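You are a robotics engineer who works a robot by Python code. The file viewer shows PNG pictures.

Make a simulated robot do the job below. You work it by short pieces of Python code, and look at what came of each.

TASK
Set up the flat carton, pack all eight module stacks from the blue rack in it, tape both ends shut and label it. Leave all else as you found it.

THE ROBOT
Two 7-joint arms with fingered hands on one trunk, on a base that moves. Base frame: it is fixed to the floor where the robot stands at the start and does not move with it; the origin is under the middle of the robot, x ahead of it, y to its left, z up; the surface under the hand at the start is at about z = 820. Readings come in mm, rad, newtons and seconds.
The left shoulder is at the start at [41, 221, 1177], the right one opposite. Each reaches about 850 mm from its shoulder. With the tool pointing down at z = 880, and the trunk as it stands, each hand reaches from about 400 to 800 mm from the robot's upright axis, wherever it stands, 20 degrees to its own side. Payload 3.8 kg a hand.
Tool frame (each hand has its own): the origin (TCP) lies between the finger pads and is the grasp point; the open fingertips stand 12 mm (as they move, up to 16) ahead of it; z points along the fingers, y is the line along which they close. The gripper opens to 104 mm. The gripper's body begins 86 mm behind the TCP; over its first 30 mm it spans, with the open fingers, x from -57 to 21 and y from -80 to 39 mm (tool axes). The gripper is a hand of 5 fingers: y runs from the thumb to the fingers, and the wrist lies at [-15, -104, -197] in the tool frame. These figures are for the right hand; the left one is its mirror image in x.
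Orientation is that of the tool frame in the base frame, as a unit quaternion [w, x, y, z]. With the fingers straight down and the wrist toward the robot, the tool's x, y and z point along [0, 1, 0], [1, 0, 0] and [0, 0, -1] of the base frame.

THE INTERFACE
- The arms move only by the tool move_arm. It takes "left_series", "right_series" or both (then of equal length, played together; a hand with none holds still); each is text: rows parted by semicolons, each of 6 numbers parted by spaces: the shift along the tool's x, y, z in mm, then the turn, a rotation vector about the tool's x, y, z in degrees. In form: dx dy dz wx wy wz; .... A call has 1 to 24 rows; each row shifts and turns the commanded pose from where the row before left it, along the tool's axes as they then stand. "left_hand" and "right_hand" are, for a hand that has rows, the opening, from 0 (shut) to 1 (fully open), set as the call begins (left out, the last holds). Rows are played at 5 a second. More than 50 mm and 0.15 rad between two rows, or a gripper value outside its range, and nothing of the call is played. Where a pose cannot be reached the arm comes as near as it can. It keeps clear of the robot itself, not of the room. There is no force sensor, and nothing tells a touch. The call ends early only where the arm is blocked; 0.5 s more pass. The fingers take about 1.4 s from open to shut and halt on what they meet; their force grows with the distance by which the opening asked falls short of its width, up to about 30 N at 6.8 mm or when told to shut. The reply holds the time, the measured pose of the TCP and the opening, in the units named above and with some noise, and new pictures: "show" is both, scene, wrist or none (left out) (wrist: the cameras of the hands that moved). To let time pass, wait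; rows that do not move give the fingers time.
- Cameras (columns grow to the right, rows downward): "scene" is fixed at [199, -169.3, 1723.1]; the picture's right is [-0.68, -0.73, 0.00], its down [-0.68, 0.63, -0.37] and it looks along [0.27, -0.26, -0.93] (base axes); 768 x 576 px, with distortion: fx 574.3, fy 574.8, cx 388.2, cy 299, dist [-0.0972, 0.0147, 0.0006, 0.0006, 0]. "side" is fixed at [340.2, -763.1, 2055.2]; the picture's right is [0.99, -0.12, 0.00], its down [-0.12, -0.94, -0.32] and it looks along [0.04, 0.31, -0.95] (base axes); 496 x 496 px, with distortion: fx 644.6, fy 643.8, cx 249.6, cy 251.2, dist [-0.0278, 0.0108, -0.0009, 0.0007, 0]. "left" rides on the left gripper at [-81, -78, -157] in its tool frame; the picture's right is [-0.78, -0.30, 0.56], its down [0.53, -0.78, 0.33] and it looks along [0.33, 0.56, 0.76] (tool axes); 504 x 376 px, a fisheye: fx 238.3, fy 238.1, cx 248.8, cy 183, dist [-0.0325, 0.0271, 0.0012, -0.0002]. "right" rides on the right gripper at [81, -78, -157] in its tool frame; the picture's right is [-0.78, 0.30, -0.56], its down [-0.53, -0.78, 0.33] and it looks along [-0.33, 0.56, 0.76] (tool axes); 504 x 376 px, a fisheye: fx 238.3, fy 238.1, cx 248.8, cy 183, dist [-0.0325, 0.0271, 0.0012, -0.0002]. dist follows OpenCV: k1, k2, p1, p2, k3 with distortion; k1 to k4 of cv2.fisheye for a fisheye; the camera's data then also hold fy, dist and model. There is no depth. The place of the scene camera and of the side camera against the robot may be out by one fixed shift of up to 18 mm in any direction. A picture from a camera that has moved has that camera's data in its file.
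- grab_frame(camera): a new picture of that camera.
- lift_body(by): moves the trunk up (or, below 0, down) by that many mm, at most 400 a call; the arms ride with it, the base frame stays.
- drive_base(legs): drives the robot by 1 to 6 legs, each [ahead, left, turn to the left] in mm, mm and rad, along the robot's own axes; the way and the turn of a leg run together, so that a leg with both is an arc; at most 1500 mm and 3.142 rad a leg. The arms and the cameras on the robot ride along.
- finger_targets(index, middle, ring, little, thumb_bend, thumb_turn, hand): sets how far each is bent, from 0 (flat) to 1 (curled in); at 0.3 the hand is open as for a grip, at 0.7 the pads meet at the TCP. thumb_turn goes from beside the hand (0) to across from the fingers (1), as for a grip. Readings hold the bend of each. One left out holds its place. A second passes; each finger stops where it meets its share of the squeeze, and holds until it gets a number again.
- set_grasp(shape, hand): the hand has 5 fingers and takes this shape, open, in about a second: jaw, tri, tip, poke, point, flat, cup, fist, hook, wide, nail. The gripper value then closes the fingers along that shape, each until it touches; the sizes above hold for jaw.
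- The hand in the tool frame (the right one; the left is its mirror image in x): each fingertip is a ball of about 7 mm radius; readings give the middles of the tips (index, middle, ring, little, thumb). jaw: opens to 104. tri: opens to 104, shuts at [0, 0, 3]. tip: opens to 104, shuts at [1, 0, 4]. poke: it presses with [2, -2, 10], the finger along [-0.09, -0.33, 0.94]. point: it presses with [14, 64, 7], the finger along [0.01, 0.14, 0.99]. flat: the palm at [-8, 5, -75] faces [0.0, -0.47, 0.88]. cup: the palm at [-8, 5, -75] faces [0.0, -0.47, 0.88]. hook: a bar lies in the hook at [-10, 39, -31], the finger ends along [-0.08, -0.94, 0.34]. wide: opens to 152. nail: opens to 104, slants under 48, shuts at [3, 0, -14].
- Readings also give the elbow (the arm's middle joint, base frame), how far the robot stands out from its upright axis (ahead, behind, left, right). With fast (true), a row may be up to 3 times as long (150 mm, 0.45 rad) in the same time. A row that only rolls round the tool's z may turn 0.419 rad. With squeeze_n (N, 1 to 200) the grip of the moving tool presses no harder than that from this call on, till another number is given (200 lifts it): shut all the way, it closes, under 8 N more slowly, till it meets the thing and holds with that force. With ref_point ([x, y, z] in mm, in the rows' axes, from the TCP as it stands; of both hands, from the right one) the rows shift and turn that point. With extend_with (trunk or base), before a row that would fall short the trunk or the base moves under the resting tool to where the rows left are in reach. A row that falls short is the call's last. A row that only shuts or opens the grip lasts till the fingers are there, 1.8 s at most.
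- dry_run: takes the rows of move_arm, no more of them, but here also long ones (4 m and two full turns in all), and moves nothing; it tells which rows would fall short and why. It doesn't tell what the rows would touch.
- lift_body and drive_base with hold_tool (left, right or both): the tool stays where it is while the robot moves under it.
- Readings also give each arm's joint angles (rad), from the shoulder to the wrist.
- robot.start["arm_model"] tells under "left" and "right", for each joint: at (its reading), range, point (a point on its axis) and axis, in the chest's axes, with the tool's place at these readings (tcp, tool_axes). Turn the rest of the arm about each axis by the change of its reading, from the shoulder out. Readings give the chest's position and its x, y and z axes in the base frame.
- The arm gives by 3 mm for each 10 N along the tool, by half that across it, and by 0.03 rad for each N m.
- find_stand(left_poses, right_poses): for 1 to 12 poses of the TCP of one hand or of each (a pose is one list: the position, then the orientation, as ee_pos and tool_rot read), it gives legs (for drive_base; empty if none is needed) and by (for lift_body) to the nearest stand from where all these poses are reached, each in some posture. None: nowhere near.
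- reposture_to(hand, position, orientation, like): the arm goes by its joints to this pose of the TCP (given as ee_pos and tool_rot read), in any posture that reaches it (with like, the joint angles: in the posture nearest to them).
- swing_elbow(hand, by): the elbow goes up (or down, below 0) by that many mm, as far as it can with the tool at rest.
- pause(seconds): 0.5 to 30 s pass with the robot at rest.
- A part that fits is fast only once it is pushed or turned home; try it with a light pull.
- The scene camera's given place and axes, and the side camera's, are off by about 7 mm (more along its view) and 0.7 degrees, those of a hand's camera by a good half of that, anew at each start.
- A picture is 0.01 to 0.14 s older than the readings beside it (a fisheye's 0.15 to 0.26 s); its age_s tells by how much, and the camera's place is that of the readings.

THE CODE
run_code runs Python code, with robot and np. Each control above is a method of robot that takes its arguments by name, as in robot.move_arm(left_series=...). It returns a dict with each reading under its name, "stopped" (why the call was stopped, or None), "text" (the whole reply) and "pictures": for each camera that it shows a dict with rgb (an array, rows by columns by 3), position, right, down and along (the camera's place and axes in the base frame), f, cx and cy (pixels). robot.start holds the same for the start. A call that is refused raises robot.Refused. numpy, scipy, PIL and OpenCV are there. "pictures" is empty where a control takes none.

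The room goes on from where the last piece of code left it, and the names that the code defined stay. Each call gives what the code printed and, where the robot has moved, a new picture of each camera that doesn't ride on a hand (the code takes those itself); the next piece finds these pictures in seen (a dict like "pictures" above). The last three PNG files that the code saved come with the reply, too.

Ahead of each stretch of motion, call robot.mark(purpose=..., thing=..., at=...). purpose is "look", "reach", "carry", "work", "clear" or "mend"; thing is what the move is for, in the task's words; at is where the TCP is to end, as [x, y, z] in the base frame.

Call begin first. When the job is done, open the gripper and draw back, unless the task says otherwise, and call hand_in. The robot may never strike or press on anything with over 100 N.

Request:
begin()

```text
The code runs in /workdir/runs/start0.
time_s: 0.0
left_ee_pos: [423.9, -71.7, 990.7]
left_tool_rot: [0.0, 0.707, 0.707, 0.001]
left_width: 103.8
left_shape: jaw
left_bend: [0.3, 0.3, 0.3, 0.3, 0.3, 0.97]
left_fingertips: [[-6.3, 57.4, 3.4], [11.6, 58.7, 3.9], [28.4, 59.8, 0.0], [43.0, 56.4, -18.7], [-0.8, -58.2, 2.0]]
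left_joint angles: [1.119, 0.129, -1.094, 1.969, 0.419, -1.993, 1.239]
left_elbow: [295.7, 233.8, 1031.2]
right_ee_pos: [312.3, -462.8, 938.6]
right_tool_rot: [0.0, 0.707, 0.707, 0.0]
right_width: 103.6
right_shape: jaw
right_bend: [0.3, 0.3, 0.3, 0.3, 0.3, 0.97]
right_fingertips: [[6.1, 57.7, 3.2], [-11.0, 58.8, 4.6], [-28.0, 58.6, -0.7], [-42.3, 56.3, -18.6], [-0.3, -59.0, 2.7]]
right_joint angles: [0.248, 2.531, -0.998, 2.304, 1.08, 0.157, 0.96]
right_elbow: [24.6, -406.1, 1402.2]
trunk travel left (down, up): [-253.0, 203.0]
robot x, y, heading: [3.9, -0.9, -0.003]
stands out: [501.0, 316.0, 304.0, 528.0]
chest position: [1.3, -0.3, 1181.4]
chest axes: [[0.994, 0.0, -0.1092], [0.0, 1.0, 0.0001], [0.1092, -0.0001, 0.994]]
at 0 s; pictures: scene, side
```

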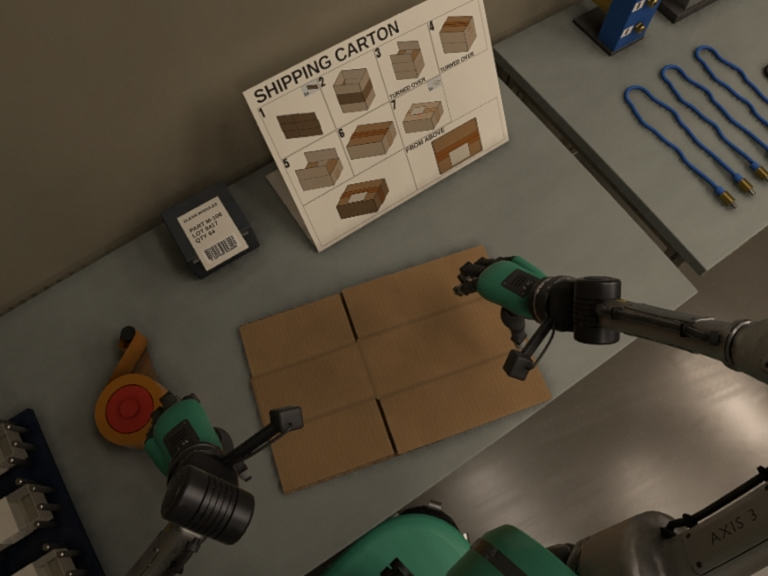

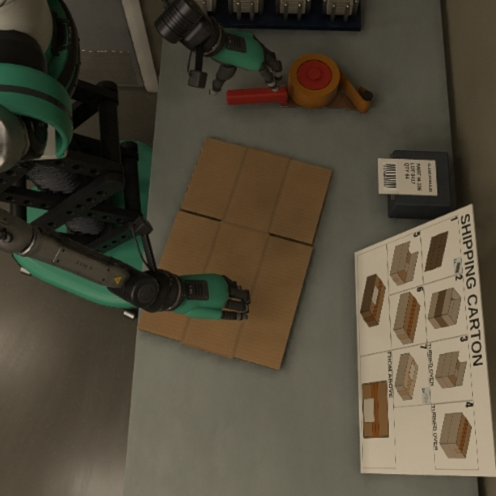

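```python
from PIL import Image
import cv2, os
print(robot.start.keys())
print(robot.start['text'])
print(robot.start['arm_model'])
P=robot.start['pictures']
for k,v in P.items(): print(k,{a:b for a,b in v.items() if a!='rgb'})
def save(img,name,crop=None,s=1):
    im=Image.fromarray(img)
    if crop: im=im.crop(crop)
    if s!=1: im=im.resize((int(im.width*s),int(im.height*s)),Image.LANCZOS)
    im.save(name)
save(P['scene']['rgb'],'a.png',(230,0,530,260),4)
save(np.ascontiguousarray(np.rot90(P['side']['rgb'][195:485,345:496])),'b.png',None,4)
L=robot.grab_frame(camera='left');R=robot.grab_frame(camera='right')
print(L.keys())
save(np.hstack([L['pictures']['left']['rgb'],R['pictures']['right']['rgb']]),'c.png',None,1.5)
print(os.getcwd(),os.listdir('.'))
```

```text
dict_keys(['stopped', 'text', 'time_s', 'left_ee_pos', 'left_tool_rot', 'left_width', 'left_shape', 'left_bend', 'left_fingertips', 'left_joint angles', 'left_elbow', 'right_ee_pos', 'right_tool_rot', 'right_width', 'right_shape', 'right_bend', 'right_fingertips', 'right_joint angles', 'right_elbow', 'trunk travel left (down, up)', 'robot x, y, heading', 'stands out', 'chest position', 'chest axes', 'pictures', 'arm_model'])
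time_s: 0.0
left_ee_pos: [423.9, -71.7, 990.7]
left_tool_rot: [0.0, 0.707, 0.707, 0.001]
left_width: 103.8
left_shape: jaw
left_bend: [0.3, 0.3, 0.3, 0.3, 0.3, 0.97]
left_fingertips: [[-6.3, 57.4, 3.4], [11.6, 58.7, 3.9], [28.4, 59.8, 0.0], [43.0, 56.4, -18.7], [-0.8, -58.2, 2.0]]
left_joint angles: [1.119, 0.129, -1.094, 1.969, 0.419, -1.993, 1.239]
left_elbow: [295.7, 233.8, 1031.2]
right_ee_pos: [312.3, -462.8, 938.6]
right_tool_rot: [0.0, 0.707, 0.707, 0.0]
right_width: 103.6
right_shape: jaw
right_bend: [0.3, 0.3, 0.3, 0.3, 0.3, 0.97]
right_fingertips: [[6.1, 57.7, 3.2], [-11.0, 58.8, 4.6], [-28.0, 58.6, -0.7], [-42.3, 56.3, -18.6], [-0.3, -59.0, 2.7]]
right_joint angles: [0.248, 2.531, -0.998, 2.304, 1.08, 0.157, 0.96]
right_elbow: [24.6, -406.1, 1402.2]
trunk travel left (down, up): [-253.0, 203.0]
robot x, y, heading: [3.9, -0.9, -0.003]
stands out: [501.0, 316.0, 304.0, 528.0]
chest position: [1.3, -0.3, 1181.4]
chest axes: [[0.994, 0.0, -0.1092], [0.0, 1.0, 0.0001], [0.1092, -0.0001, 0.994]]
{'left': {'at': [1.11806, 0.12968, -1.09397, 1.96873, 0.4187, -1.99369, 1.23918], 'range': [[-1.15192, 2.96706], [-0.40143, 2.56563], [-2.56563, 2.56563], [0.03491, 2.51327], [-2.86234, 2.86234], [-2.00713, 2.00713], [-3.00197, 3.00197]], 'point': [[39.8, 152.2, 0.2], [39.8, 221.2, 0.2], [117.9, 232.6, -37.8], [309.2, 232.9, -115.7], [330.1, 135.9, -70.6], [315.6, -56.4, 41.4], [353.3, -56.4, 1.4]], 'axis': [[0.0, -1.0, 0.0001], [0.4373, 0.0001, 0.8993], [-0.8918, -0.1292, 0.4337], [-0.3352, -0.4553, -0.8249], [0.0653, 0.8622, -0.5024], [-0.6883, -0.3256, -0.6482], [-0.6856, 0.0001, 0.728]], 'slides': [False, False, False, False, False, False, False], 'tcp': [441.0, -71.5, -143.2], 'tool_axes': [[0.0, 1.0, -0.0001], [0.994, 0.0001, 0.1094], [0.1094, -0.0001, -0.994]]}, 'right':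 {'at': [0.24749, 2.53073, -0.99885, 2.30436, 1.08018, 0.15621, 0.95993], 'range': [[-1.15192, 2.96706], [-0.40143, 2.56563], [-2.56563, 2.56563], [0.03491, 2.51327], [-2.86234, 2.86234], [-2.00713, 2.00713], [-3.00197, 3.00197]], 'point': [[39.8, -151.9, 0.3], [39.8, -221.0, 0.3], [22.2, -271.2, 69.8], [0.2, -408.8, 222.3], [72.7, -448.4, 151.2], [209.2, -476.9, -22.9], [246.9, -476.9, -62.9]], 'axis': [[0.0, -1.0, 0.0001], [-0.9695, 0.0, -0.2451], [-0.2008, -0.5735, 0.7942], [0.7392, 0.4434, 0.507], [0.612, -0.1277, -0.7805], [0.5964, -0.5736, 0.5615], [0.6853, -0.0002, -0.7282]], 'slides': [False, False, False, False, False, False, False], 'tcp': [334.5, -462.0, -207.6], 'tool_axes': [[0.0002, 1.0, -0.0001], [0.994, -0.0002, 0.1091], [0.1091, -0.0001, -0.994]]}}
scene {'position': array([ 199. , -169.3, 1723.1]), 'right': array([-0.6825, -0.7309,  0.    ]), 'down': array([-0.6777,  0.6328, -0.3746]), 'along': array([ 0.2738, -0.2556, -0.9272]), 'f': 574.3, 'cx': 388.2, 'cy': 299.0, 'fy': 574.8, 'dist': array([-0.0972,  0.0147,  0.0006,  0.0006,  0.    ]), 'model': 'radial', 'age_s': 0.125}
right {'position': array([ 232.9, -380.4, 1095.1]), 'right': array([ 0.296 , -0.7761,  0.5568]), 'down': array([-0.7769, -0.5346, -0.3323]), 'along': array([ 0.5556, -0.3342, -0.7613]), 'f': 238.3, 'cx': 248.8, 'cy': 183.0, 'fy': 238.1, 'dist': array([-0.0325,  0.0271,  0.0012, -0.0002]), 'model': 'fisheye', 'age_s': 0.178}
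left {'position': array([ 346.7, -152.7, 1145.3]), 'right': array([-0.2956, -0.7759, -0.5574]), 'down': array([-0.7765,  0.535 , -0.333 ]), 'along': array([ 0.5566,  0.3343, -0.7606]), 'f': 238.3, 'cx': 248.8, 'cy': 183.0, 'fy': 238.1, 'dist': array([-0.0325,  0.0271,  0.0012, -0.0002]), 'model': 'fisheye', 'age_s': 0.179}
side {'position': array([ 340.2, -763.1, 2055.2]), 'right': array([ 0.9922, -0.1244,  0.    ]), 'down': array([-0.1181, -0.9416, -0.3153]), 'along': array([ 0.0392,  0.3129, -0.949 ]), 'f': 644.6, 'cx': 249.6, 'cy': 251.2, 'fy': 643.8, 'dist': array([-0.0278,  0.0108, -0.0009,  0.0007,  0.    ]), 'model': 'radial', 'age_s': 0.104}
dict_keys(['stopped', 'text', 'taken', 'pictures'])
/workdir/runs/start0 ['now.json', '.link', '.new', 'a.png', '.mark', 'c.png', '.shown', 'printed.txt', 'pics', 'b.png']
at 0 s; pictures: a.png, b.png, c.png
```

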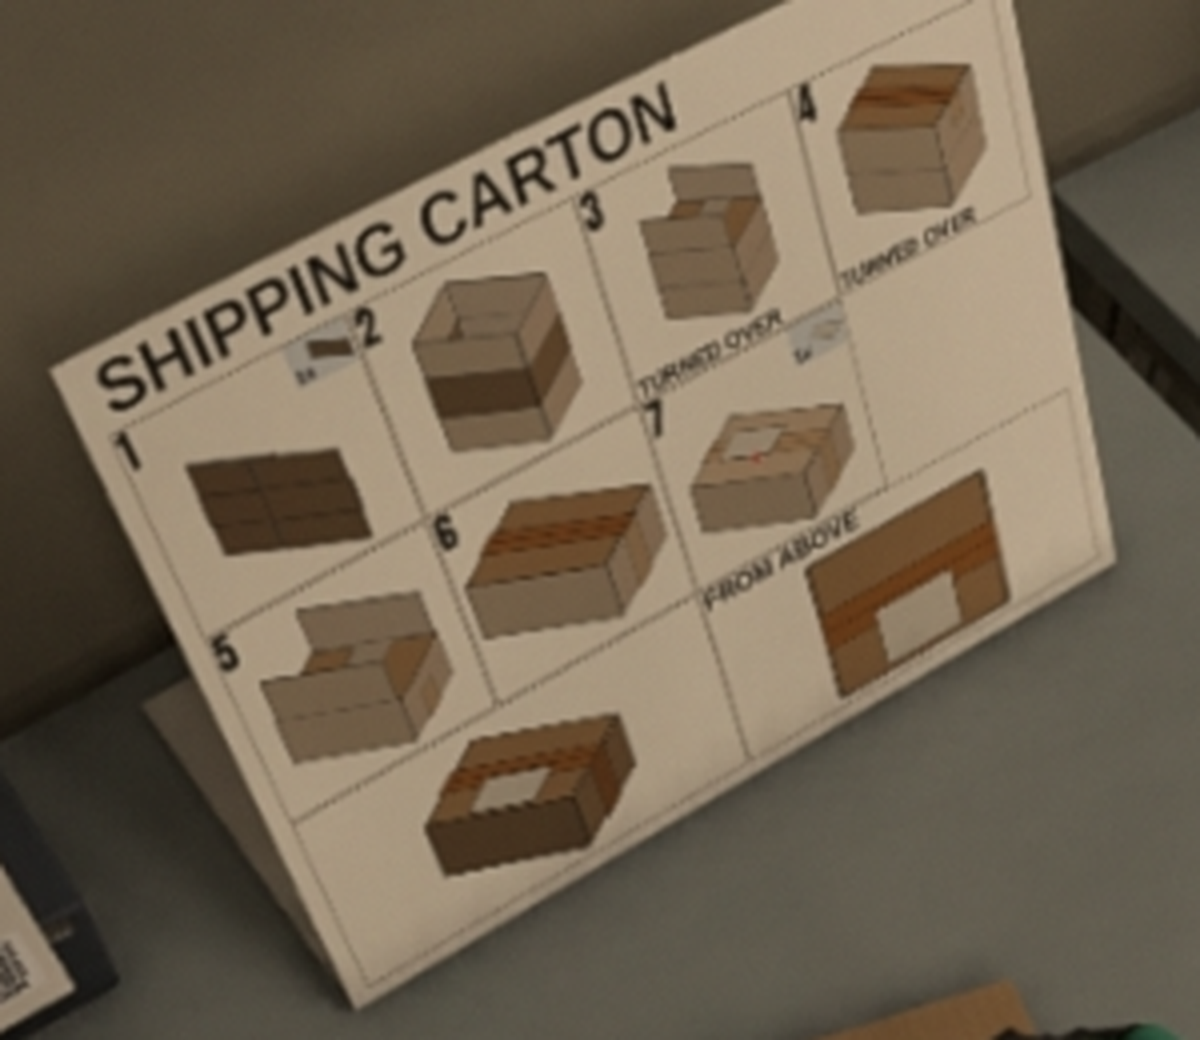

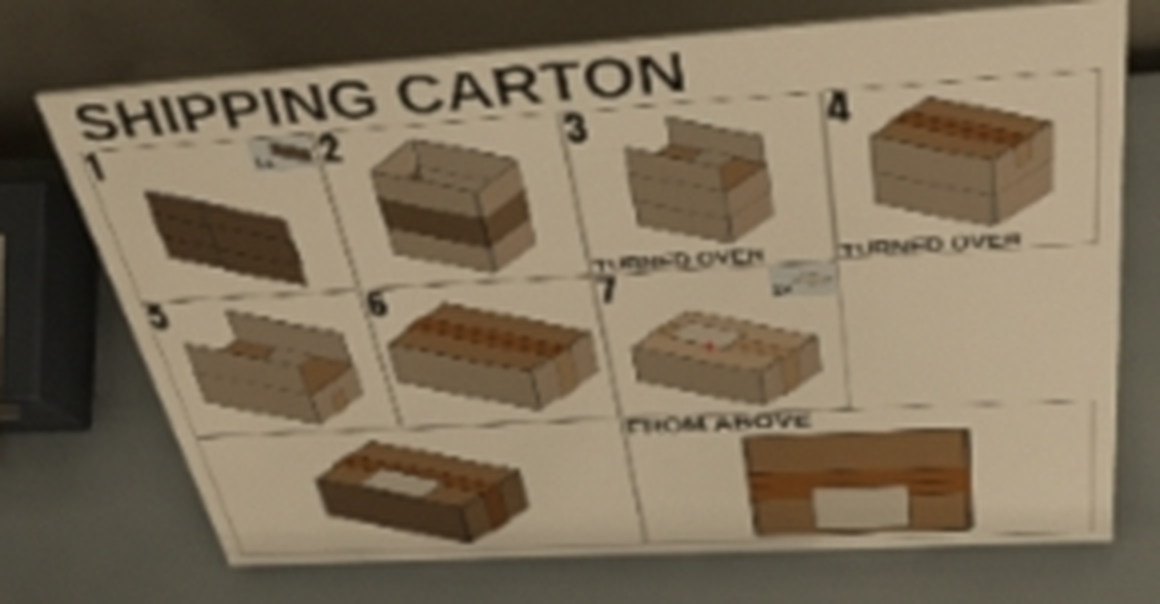

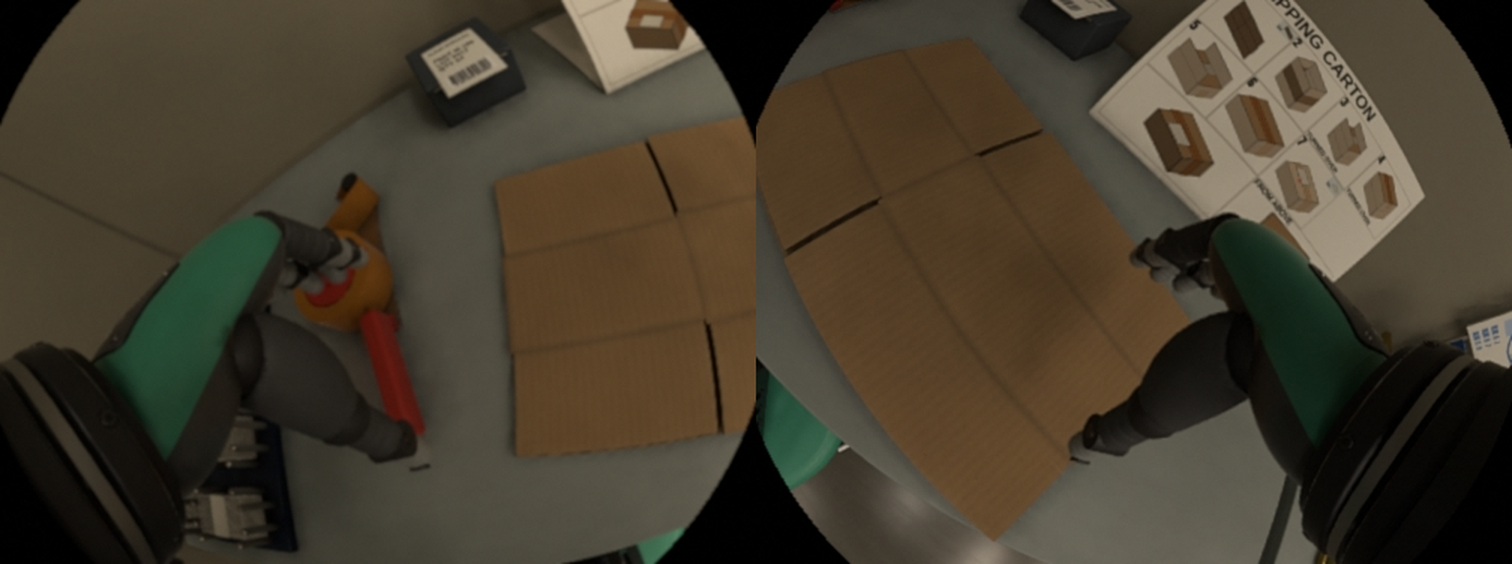

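```python
from scipy.spatial.transform import Rotation as Ro
import time
np.set_printoptions(precision=1,suppress=True,linewidth=160)
def camR(c): 
    M=np.array([c['right'],c['down'],c['along']],float)
    u,s,vt=np.linalg.svd(M); return u@vt
def Kof(c): return np.array([[c['f'],0,c['cx']],[0,c['fy'],c['cy']],[0,0,1.]])
def proj(c,X):
    X=np.atleast_2d(np.asarray(X,float)); Y=(X-c['position'])@camR(c).T
    d=c['dist']
    if c['model']=='fisheye':
        r=np.hypot(Y[:,0],Y[:,1])+1e-12; th=np.arctan2(r,Y[:,2])
        td=th*(1+d[0]*th**2+d[1]*th**4+d[2]*th**6+d[3]*th**8)
        x=Y[:,0]/r*td;y=Y[:,1]/r*td
    else:
        a=Y[:,0]/Y[:,2];b=Y[:,1]/Y[:,2];r2=a*a+b*b
        k=1+d[0]*r2+d[1]*r2**2+d[4]*r2**3
        x=a*k+2*d[2]*a*b+d[3]*(r2+2*a*a);y=b*k+d[2]*(r2+2*b*b)+2*d[3]*a*b
    return np.c_[c['f']*x+c['cx'],c['fy']*y+c['cy']]
def ray(c,uv):
    uv=np.asarray(uv,float).reshape(-1,1,2)
    if c['model']=='fisheye':
        x=(uv[:,0,0]-c['cx'])/c['f'];y=(uv[:,0,1]-c['cy'])/c['fy'];td=np.hypot(x,y)+1e-12;th=td.copy();d=c['dist']
        for i in range(30): th=td/(1+d[0]*th**2+d[1]*th**4+d[2]*th**6+d[3]*th**8)
        v=np.c_[x/td*np.sin(th),y/td*np.sin(th),np.cos(th)]
    else:
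        n=cv2.undistortPoints(uv,Kof(c),np.array(c['dist'],float)).reshape(-1,2)
        v=np.c_[n,np.ones(len(n))]
    v=v@camR(c); return v/np.linalg.norm(v,axis=1)[:,None]
def onz(c,uv,z):
    v=ray(c,uv); t=(z-c['position'][2])/v[:,2]; return (c['position']+v*t[:,None]).squeeze()
def tri(*obs):
    A=np.zeros((3,3));b=np.zeros(3);rs=[]
    for c,uv in obs:
        v=ray(c,uv)[0];M=np.eye(3)-np.outer(v,v);A+=M;b+=M@c['position'];rs.append((M,c['position']))
    X=np.linalg.solve(A,b); return X,np.array([np.linalg.norm(M@(X-p)) for M,p in rs])
def ortho(c,z,x0,x1,y0,y1,s=1.5,grid=50,gain=1.4):
    # picture: up = +x, left = +y
    xs=np.arange(x1,x0,-1/s);ys=np.arange(y1,y0,-1/s)
    YY,XX=np.meshgrid(ys,xs);uv=proj(c,np.c_[XX.ravel(),YY.ravel(),np.full(XX.size,z)])
    im=cv2.remap(c['rgb'],uv[:,0].reshape(XX.shape).astype('f4'),uv[:,1].reshape(XX.shape).astype('f4'),cv2.INTER_CUBIC)
    im=np.clip(im*gain,0,255).astype('u1')
    if grid:
        ov=im.copy()
        for x in range(int(np.ceil(x0/grid))*grid,int(x1)+1,grid):
            r=int(round((x1-x)*s));cv2.line(ov,(0,r),(im.shape[1],r),(0,255,255),1);cv2.putText(im,str(x),(2,r-2),0,0.4,(255,255,0),1);cv2.putText(ov,str(x),(2,r-2),0,0.4,(255,255,0),1)
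        for y in range(int(np.ceil(y0/grid))*grid,int(y1)+1,grid):
            q=int(round((y1-y)*s));cv2.line(ov,(q,0),(q,im.shape[0]),(0,255,255),1);cv2.putText(im,str(y),(q+2,12),0,0.4,(255,255,0),1);cv2.putText(ov,str(y),(q+2,12),0,0.4,(255,255,0),1)
        im=cv2.addWeighted(im,0.75,ov,0.25,0)
    return im
def grab(n,k=1):
    c=None;acc=0
    for i in range(k):
        c=robot.grab_frame(camera=n)['pictures'][n];acc=acc+c['rgb'].astype(float)
    c=dict(c);c['rgb']=np.clip(acc/k,0,255).astype('u1');return c
C0={n:grab(n,6) for n in ['scene','side','left','right']}
save(ortho(C0['scene'],820,100,850,-850,300,1.3),'a.png')
save(ortho(C0['side'],820,100,850,-850,300,1.3),'b.png')
save(ortho(C0['left'],820,100,850,-650,500,1.3),'c.png')
```

```text
at 0 s; pictures: a.png, b.png, c.png
```

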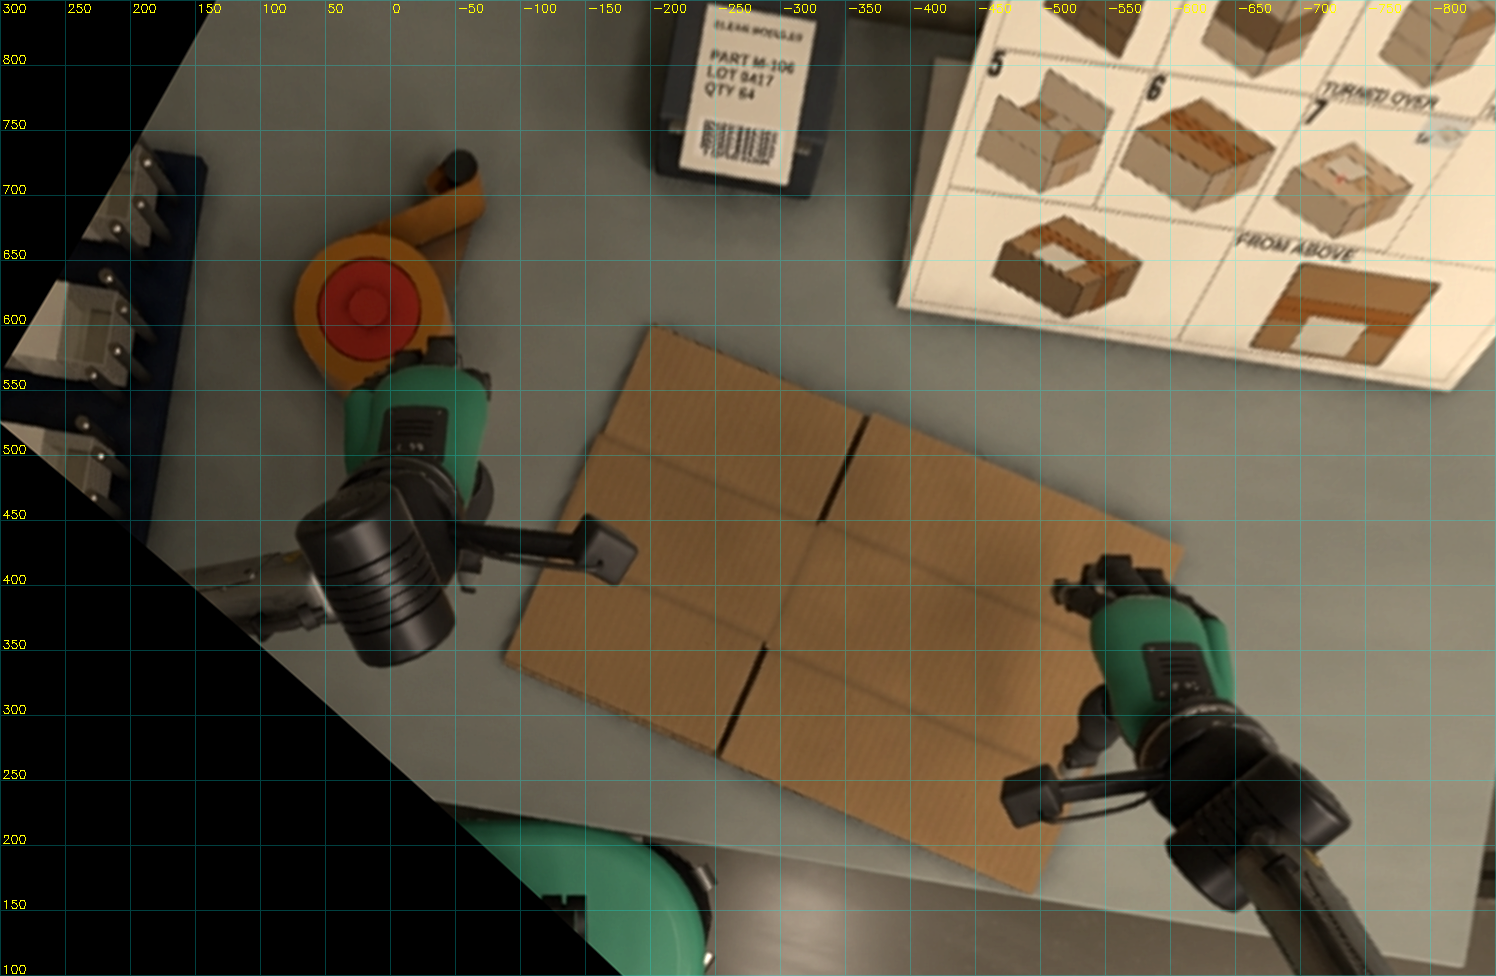

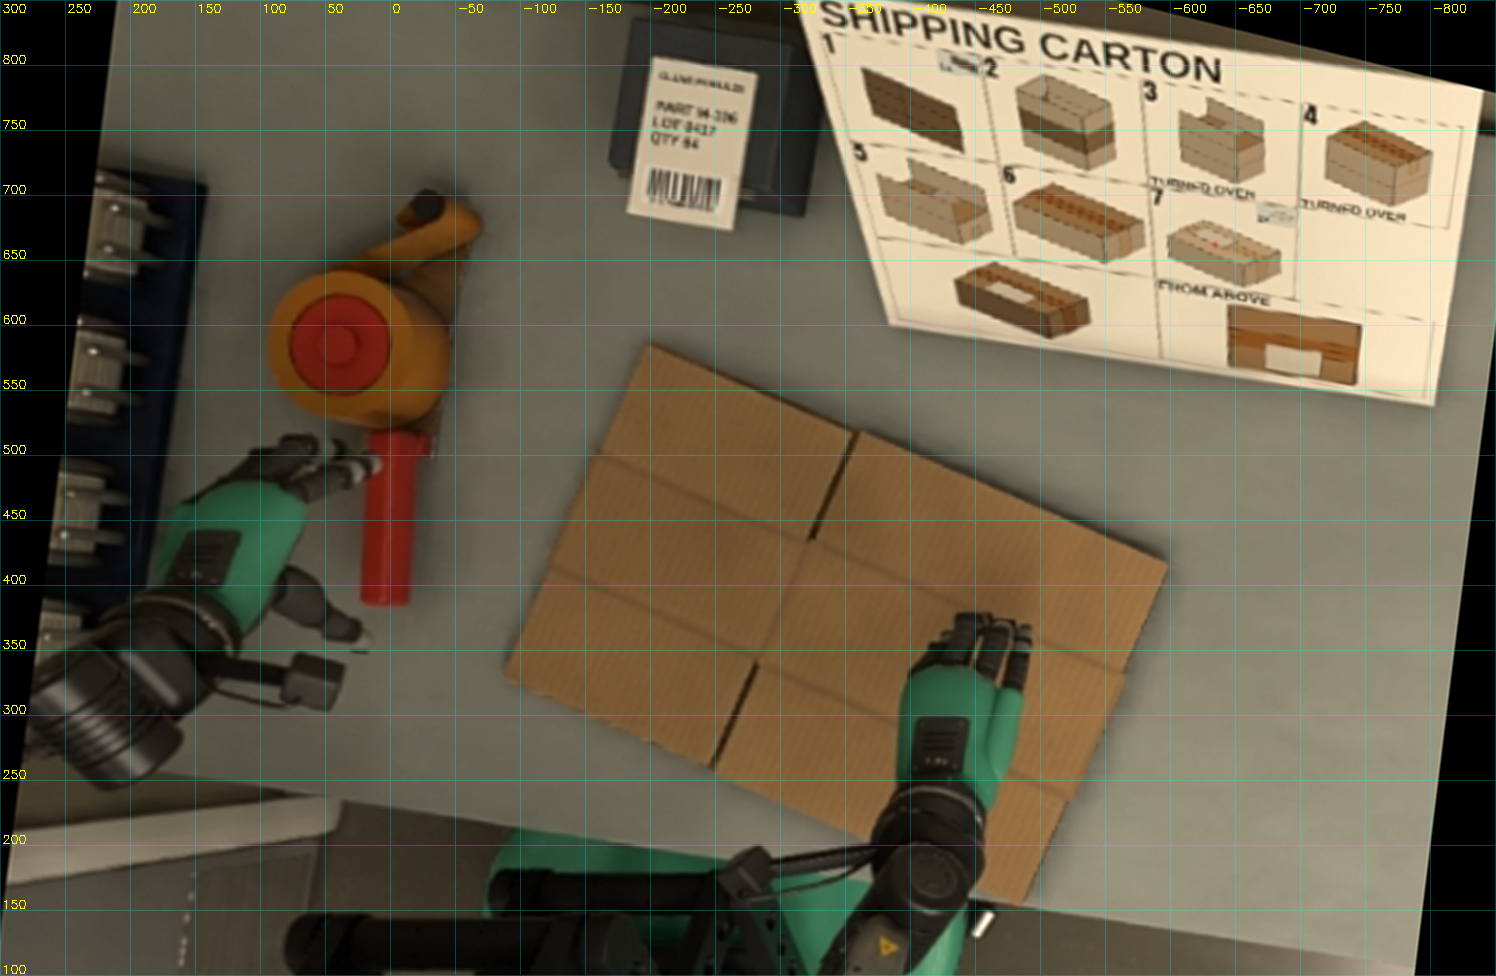

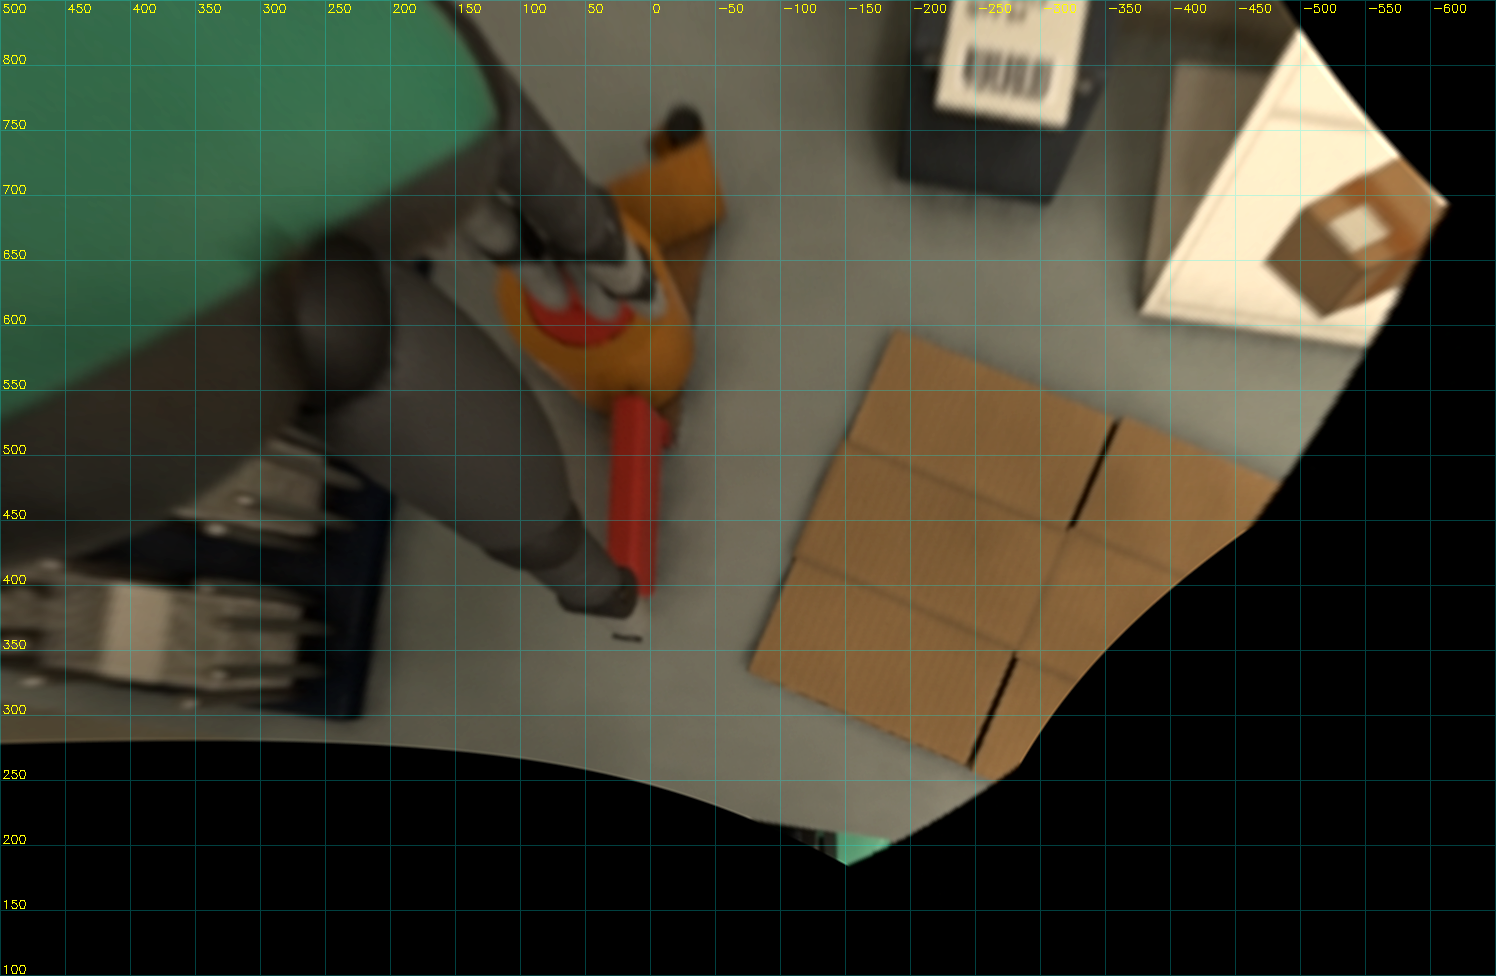

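```python
def zoom(c,crop,s,g=1.5):
    im=Image.fromarray(np.clip(c['rgb']*float(g),0,255).astype('u1')).crop(crop)
    return np.array(im.resize((int(im.width*s),int(im.height*s)),Image.BICUBIC))
def tile(ims):
    h=max(i.shape[0] for i in ims)
    return np.hstack([np.pad(i,((0,h-i.shape[0]),(0,4),(0,0))) for i in ims])
C0={n:grab(n,12) for n in ['scene','side','left','right']}
save(tile([zoom(C0['scene'],(0,300,190,576),4),zoom(C0['scene'],(150,170,270,290),6)]),'a.png')
save(zoom(C0['side'],(190,0,470,230),5.5),'b.png')
save(tile([zoom(C0['left'],(110,100,300,376),4),zoom(C0['left'],(260,0,360,100),7)]),'c.png')
```

```text
at 0 s; pictures: a.png, b.png, c.png
```

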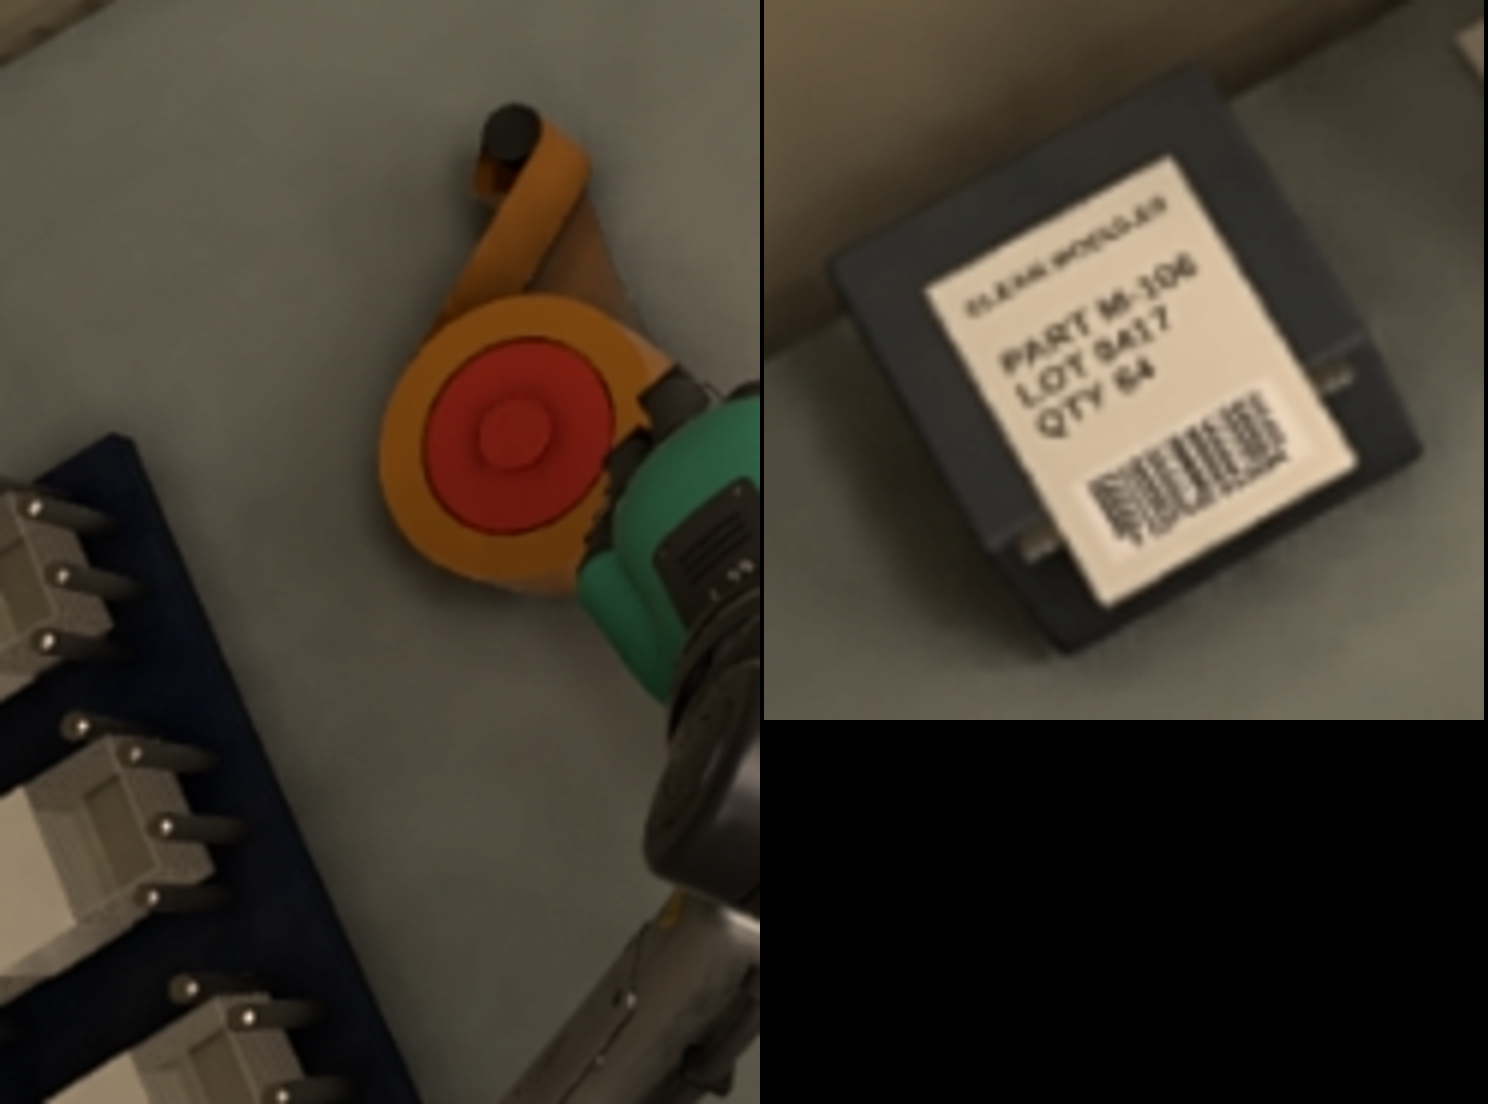

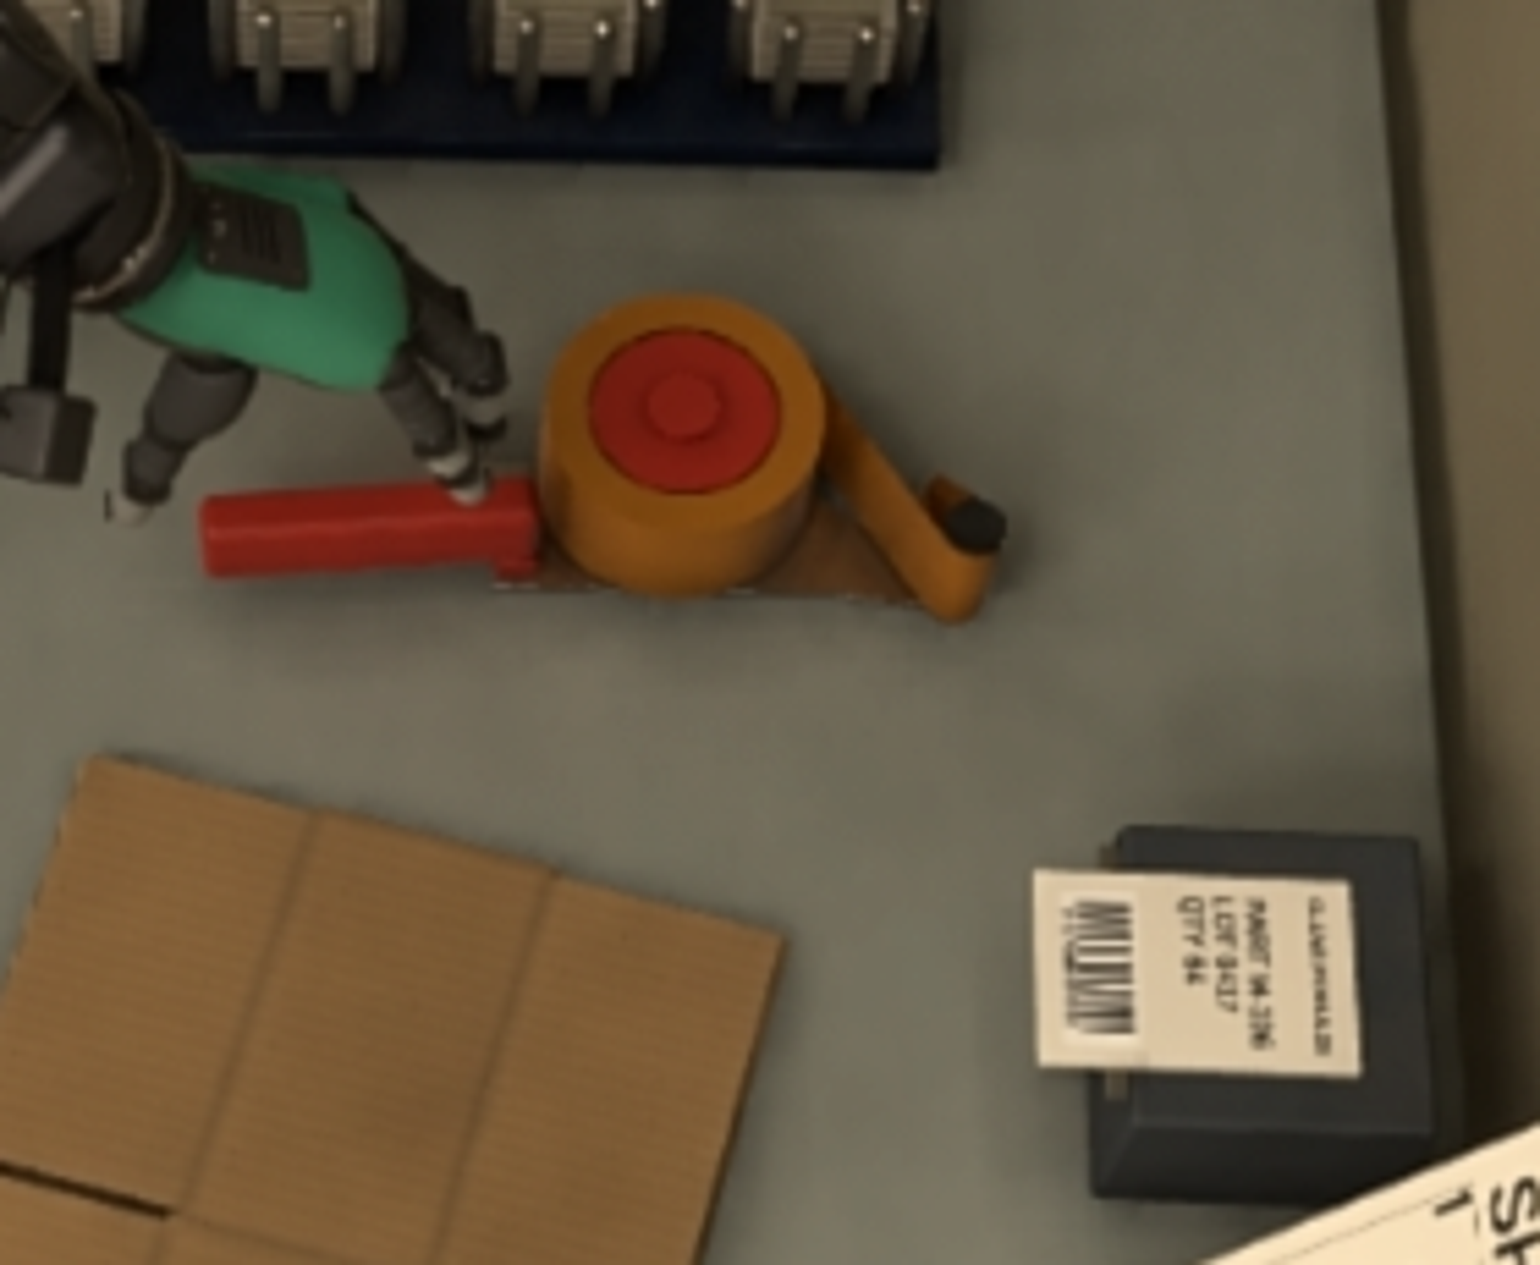

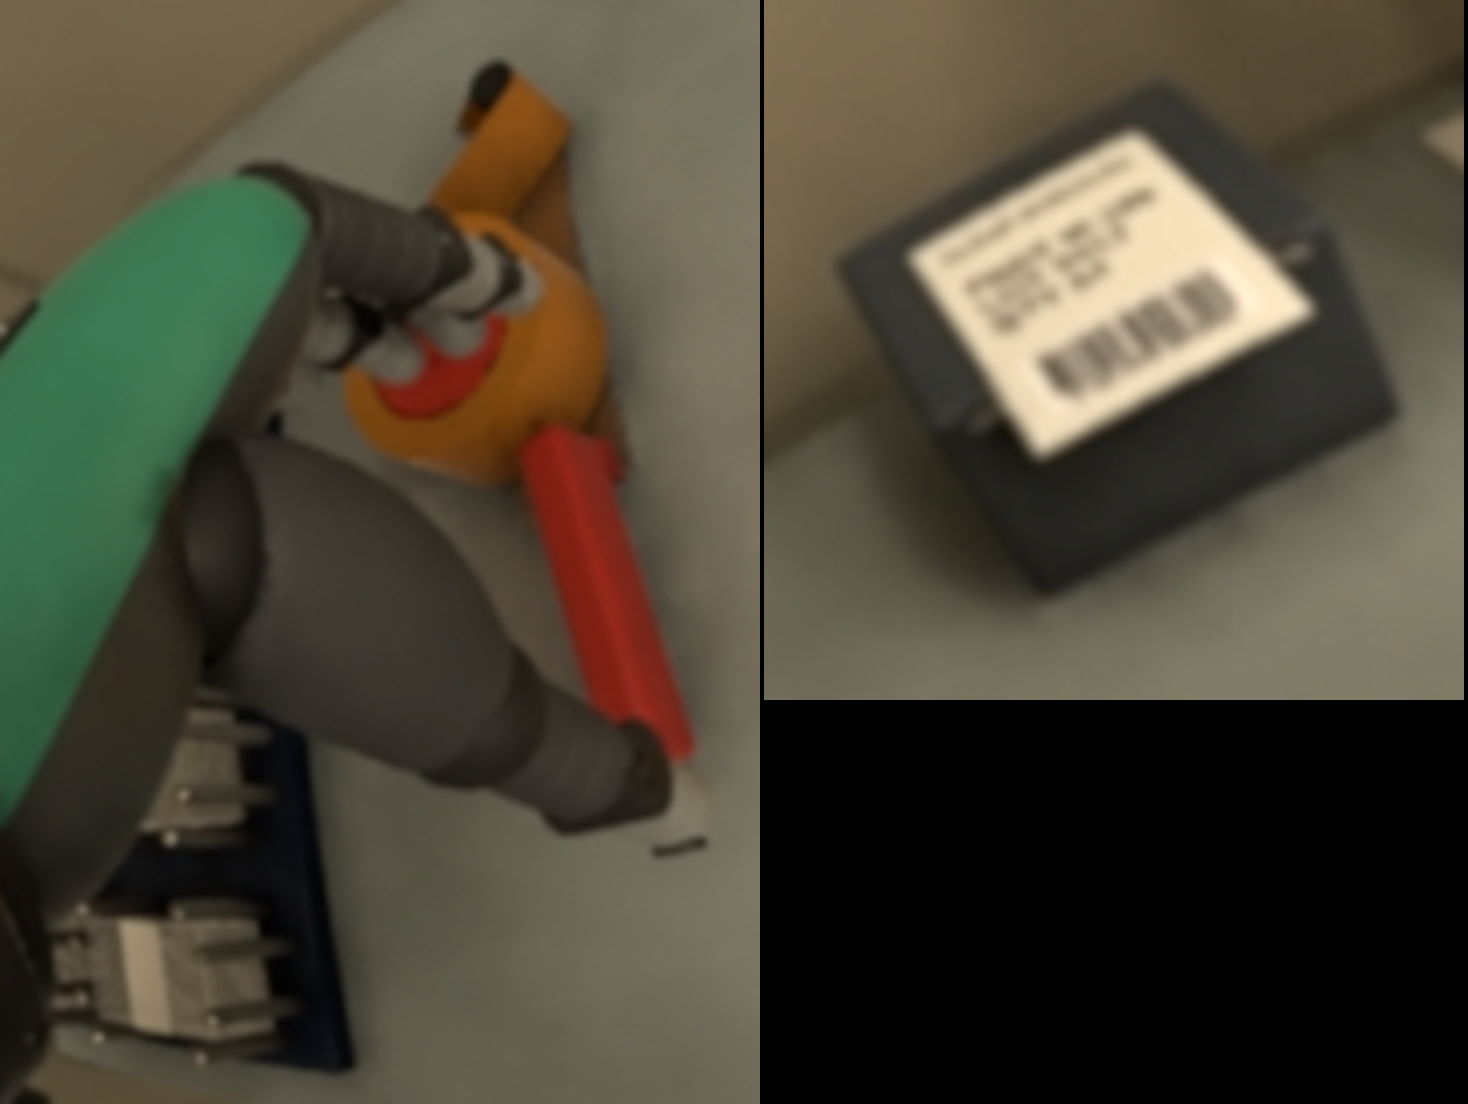

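```python
save(zoom(C0['scene'],(225,230,565,505),4.4),'a.png')
save(zoom(C0['right'],(0,0,320,376),3.6),'b.png')
save(zoom(C0['side'],(125,125,345,380),5.4),'c.png')
```

```text
at 0 s; pictures: a.png, b.png, c.png
```

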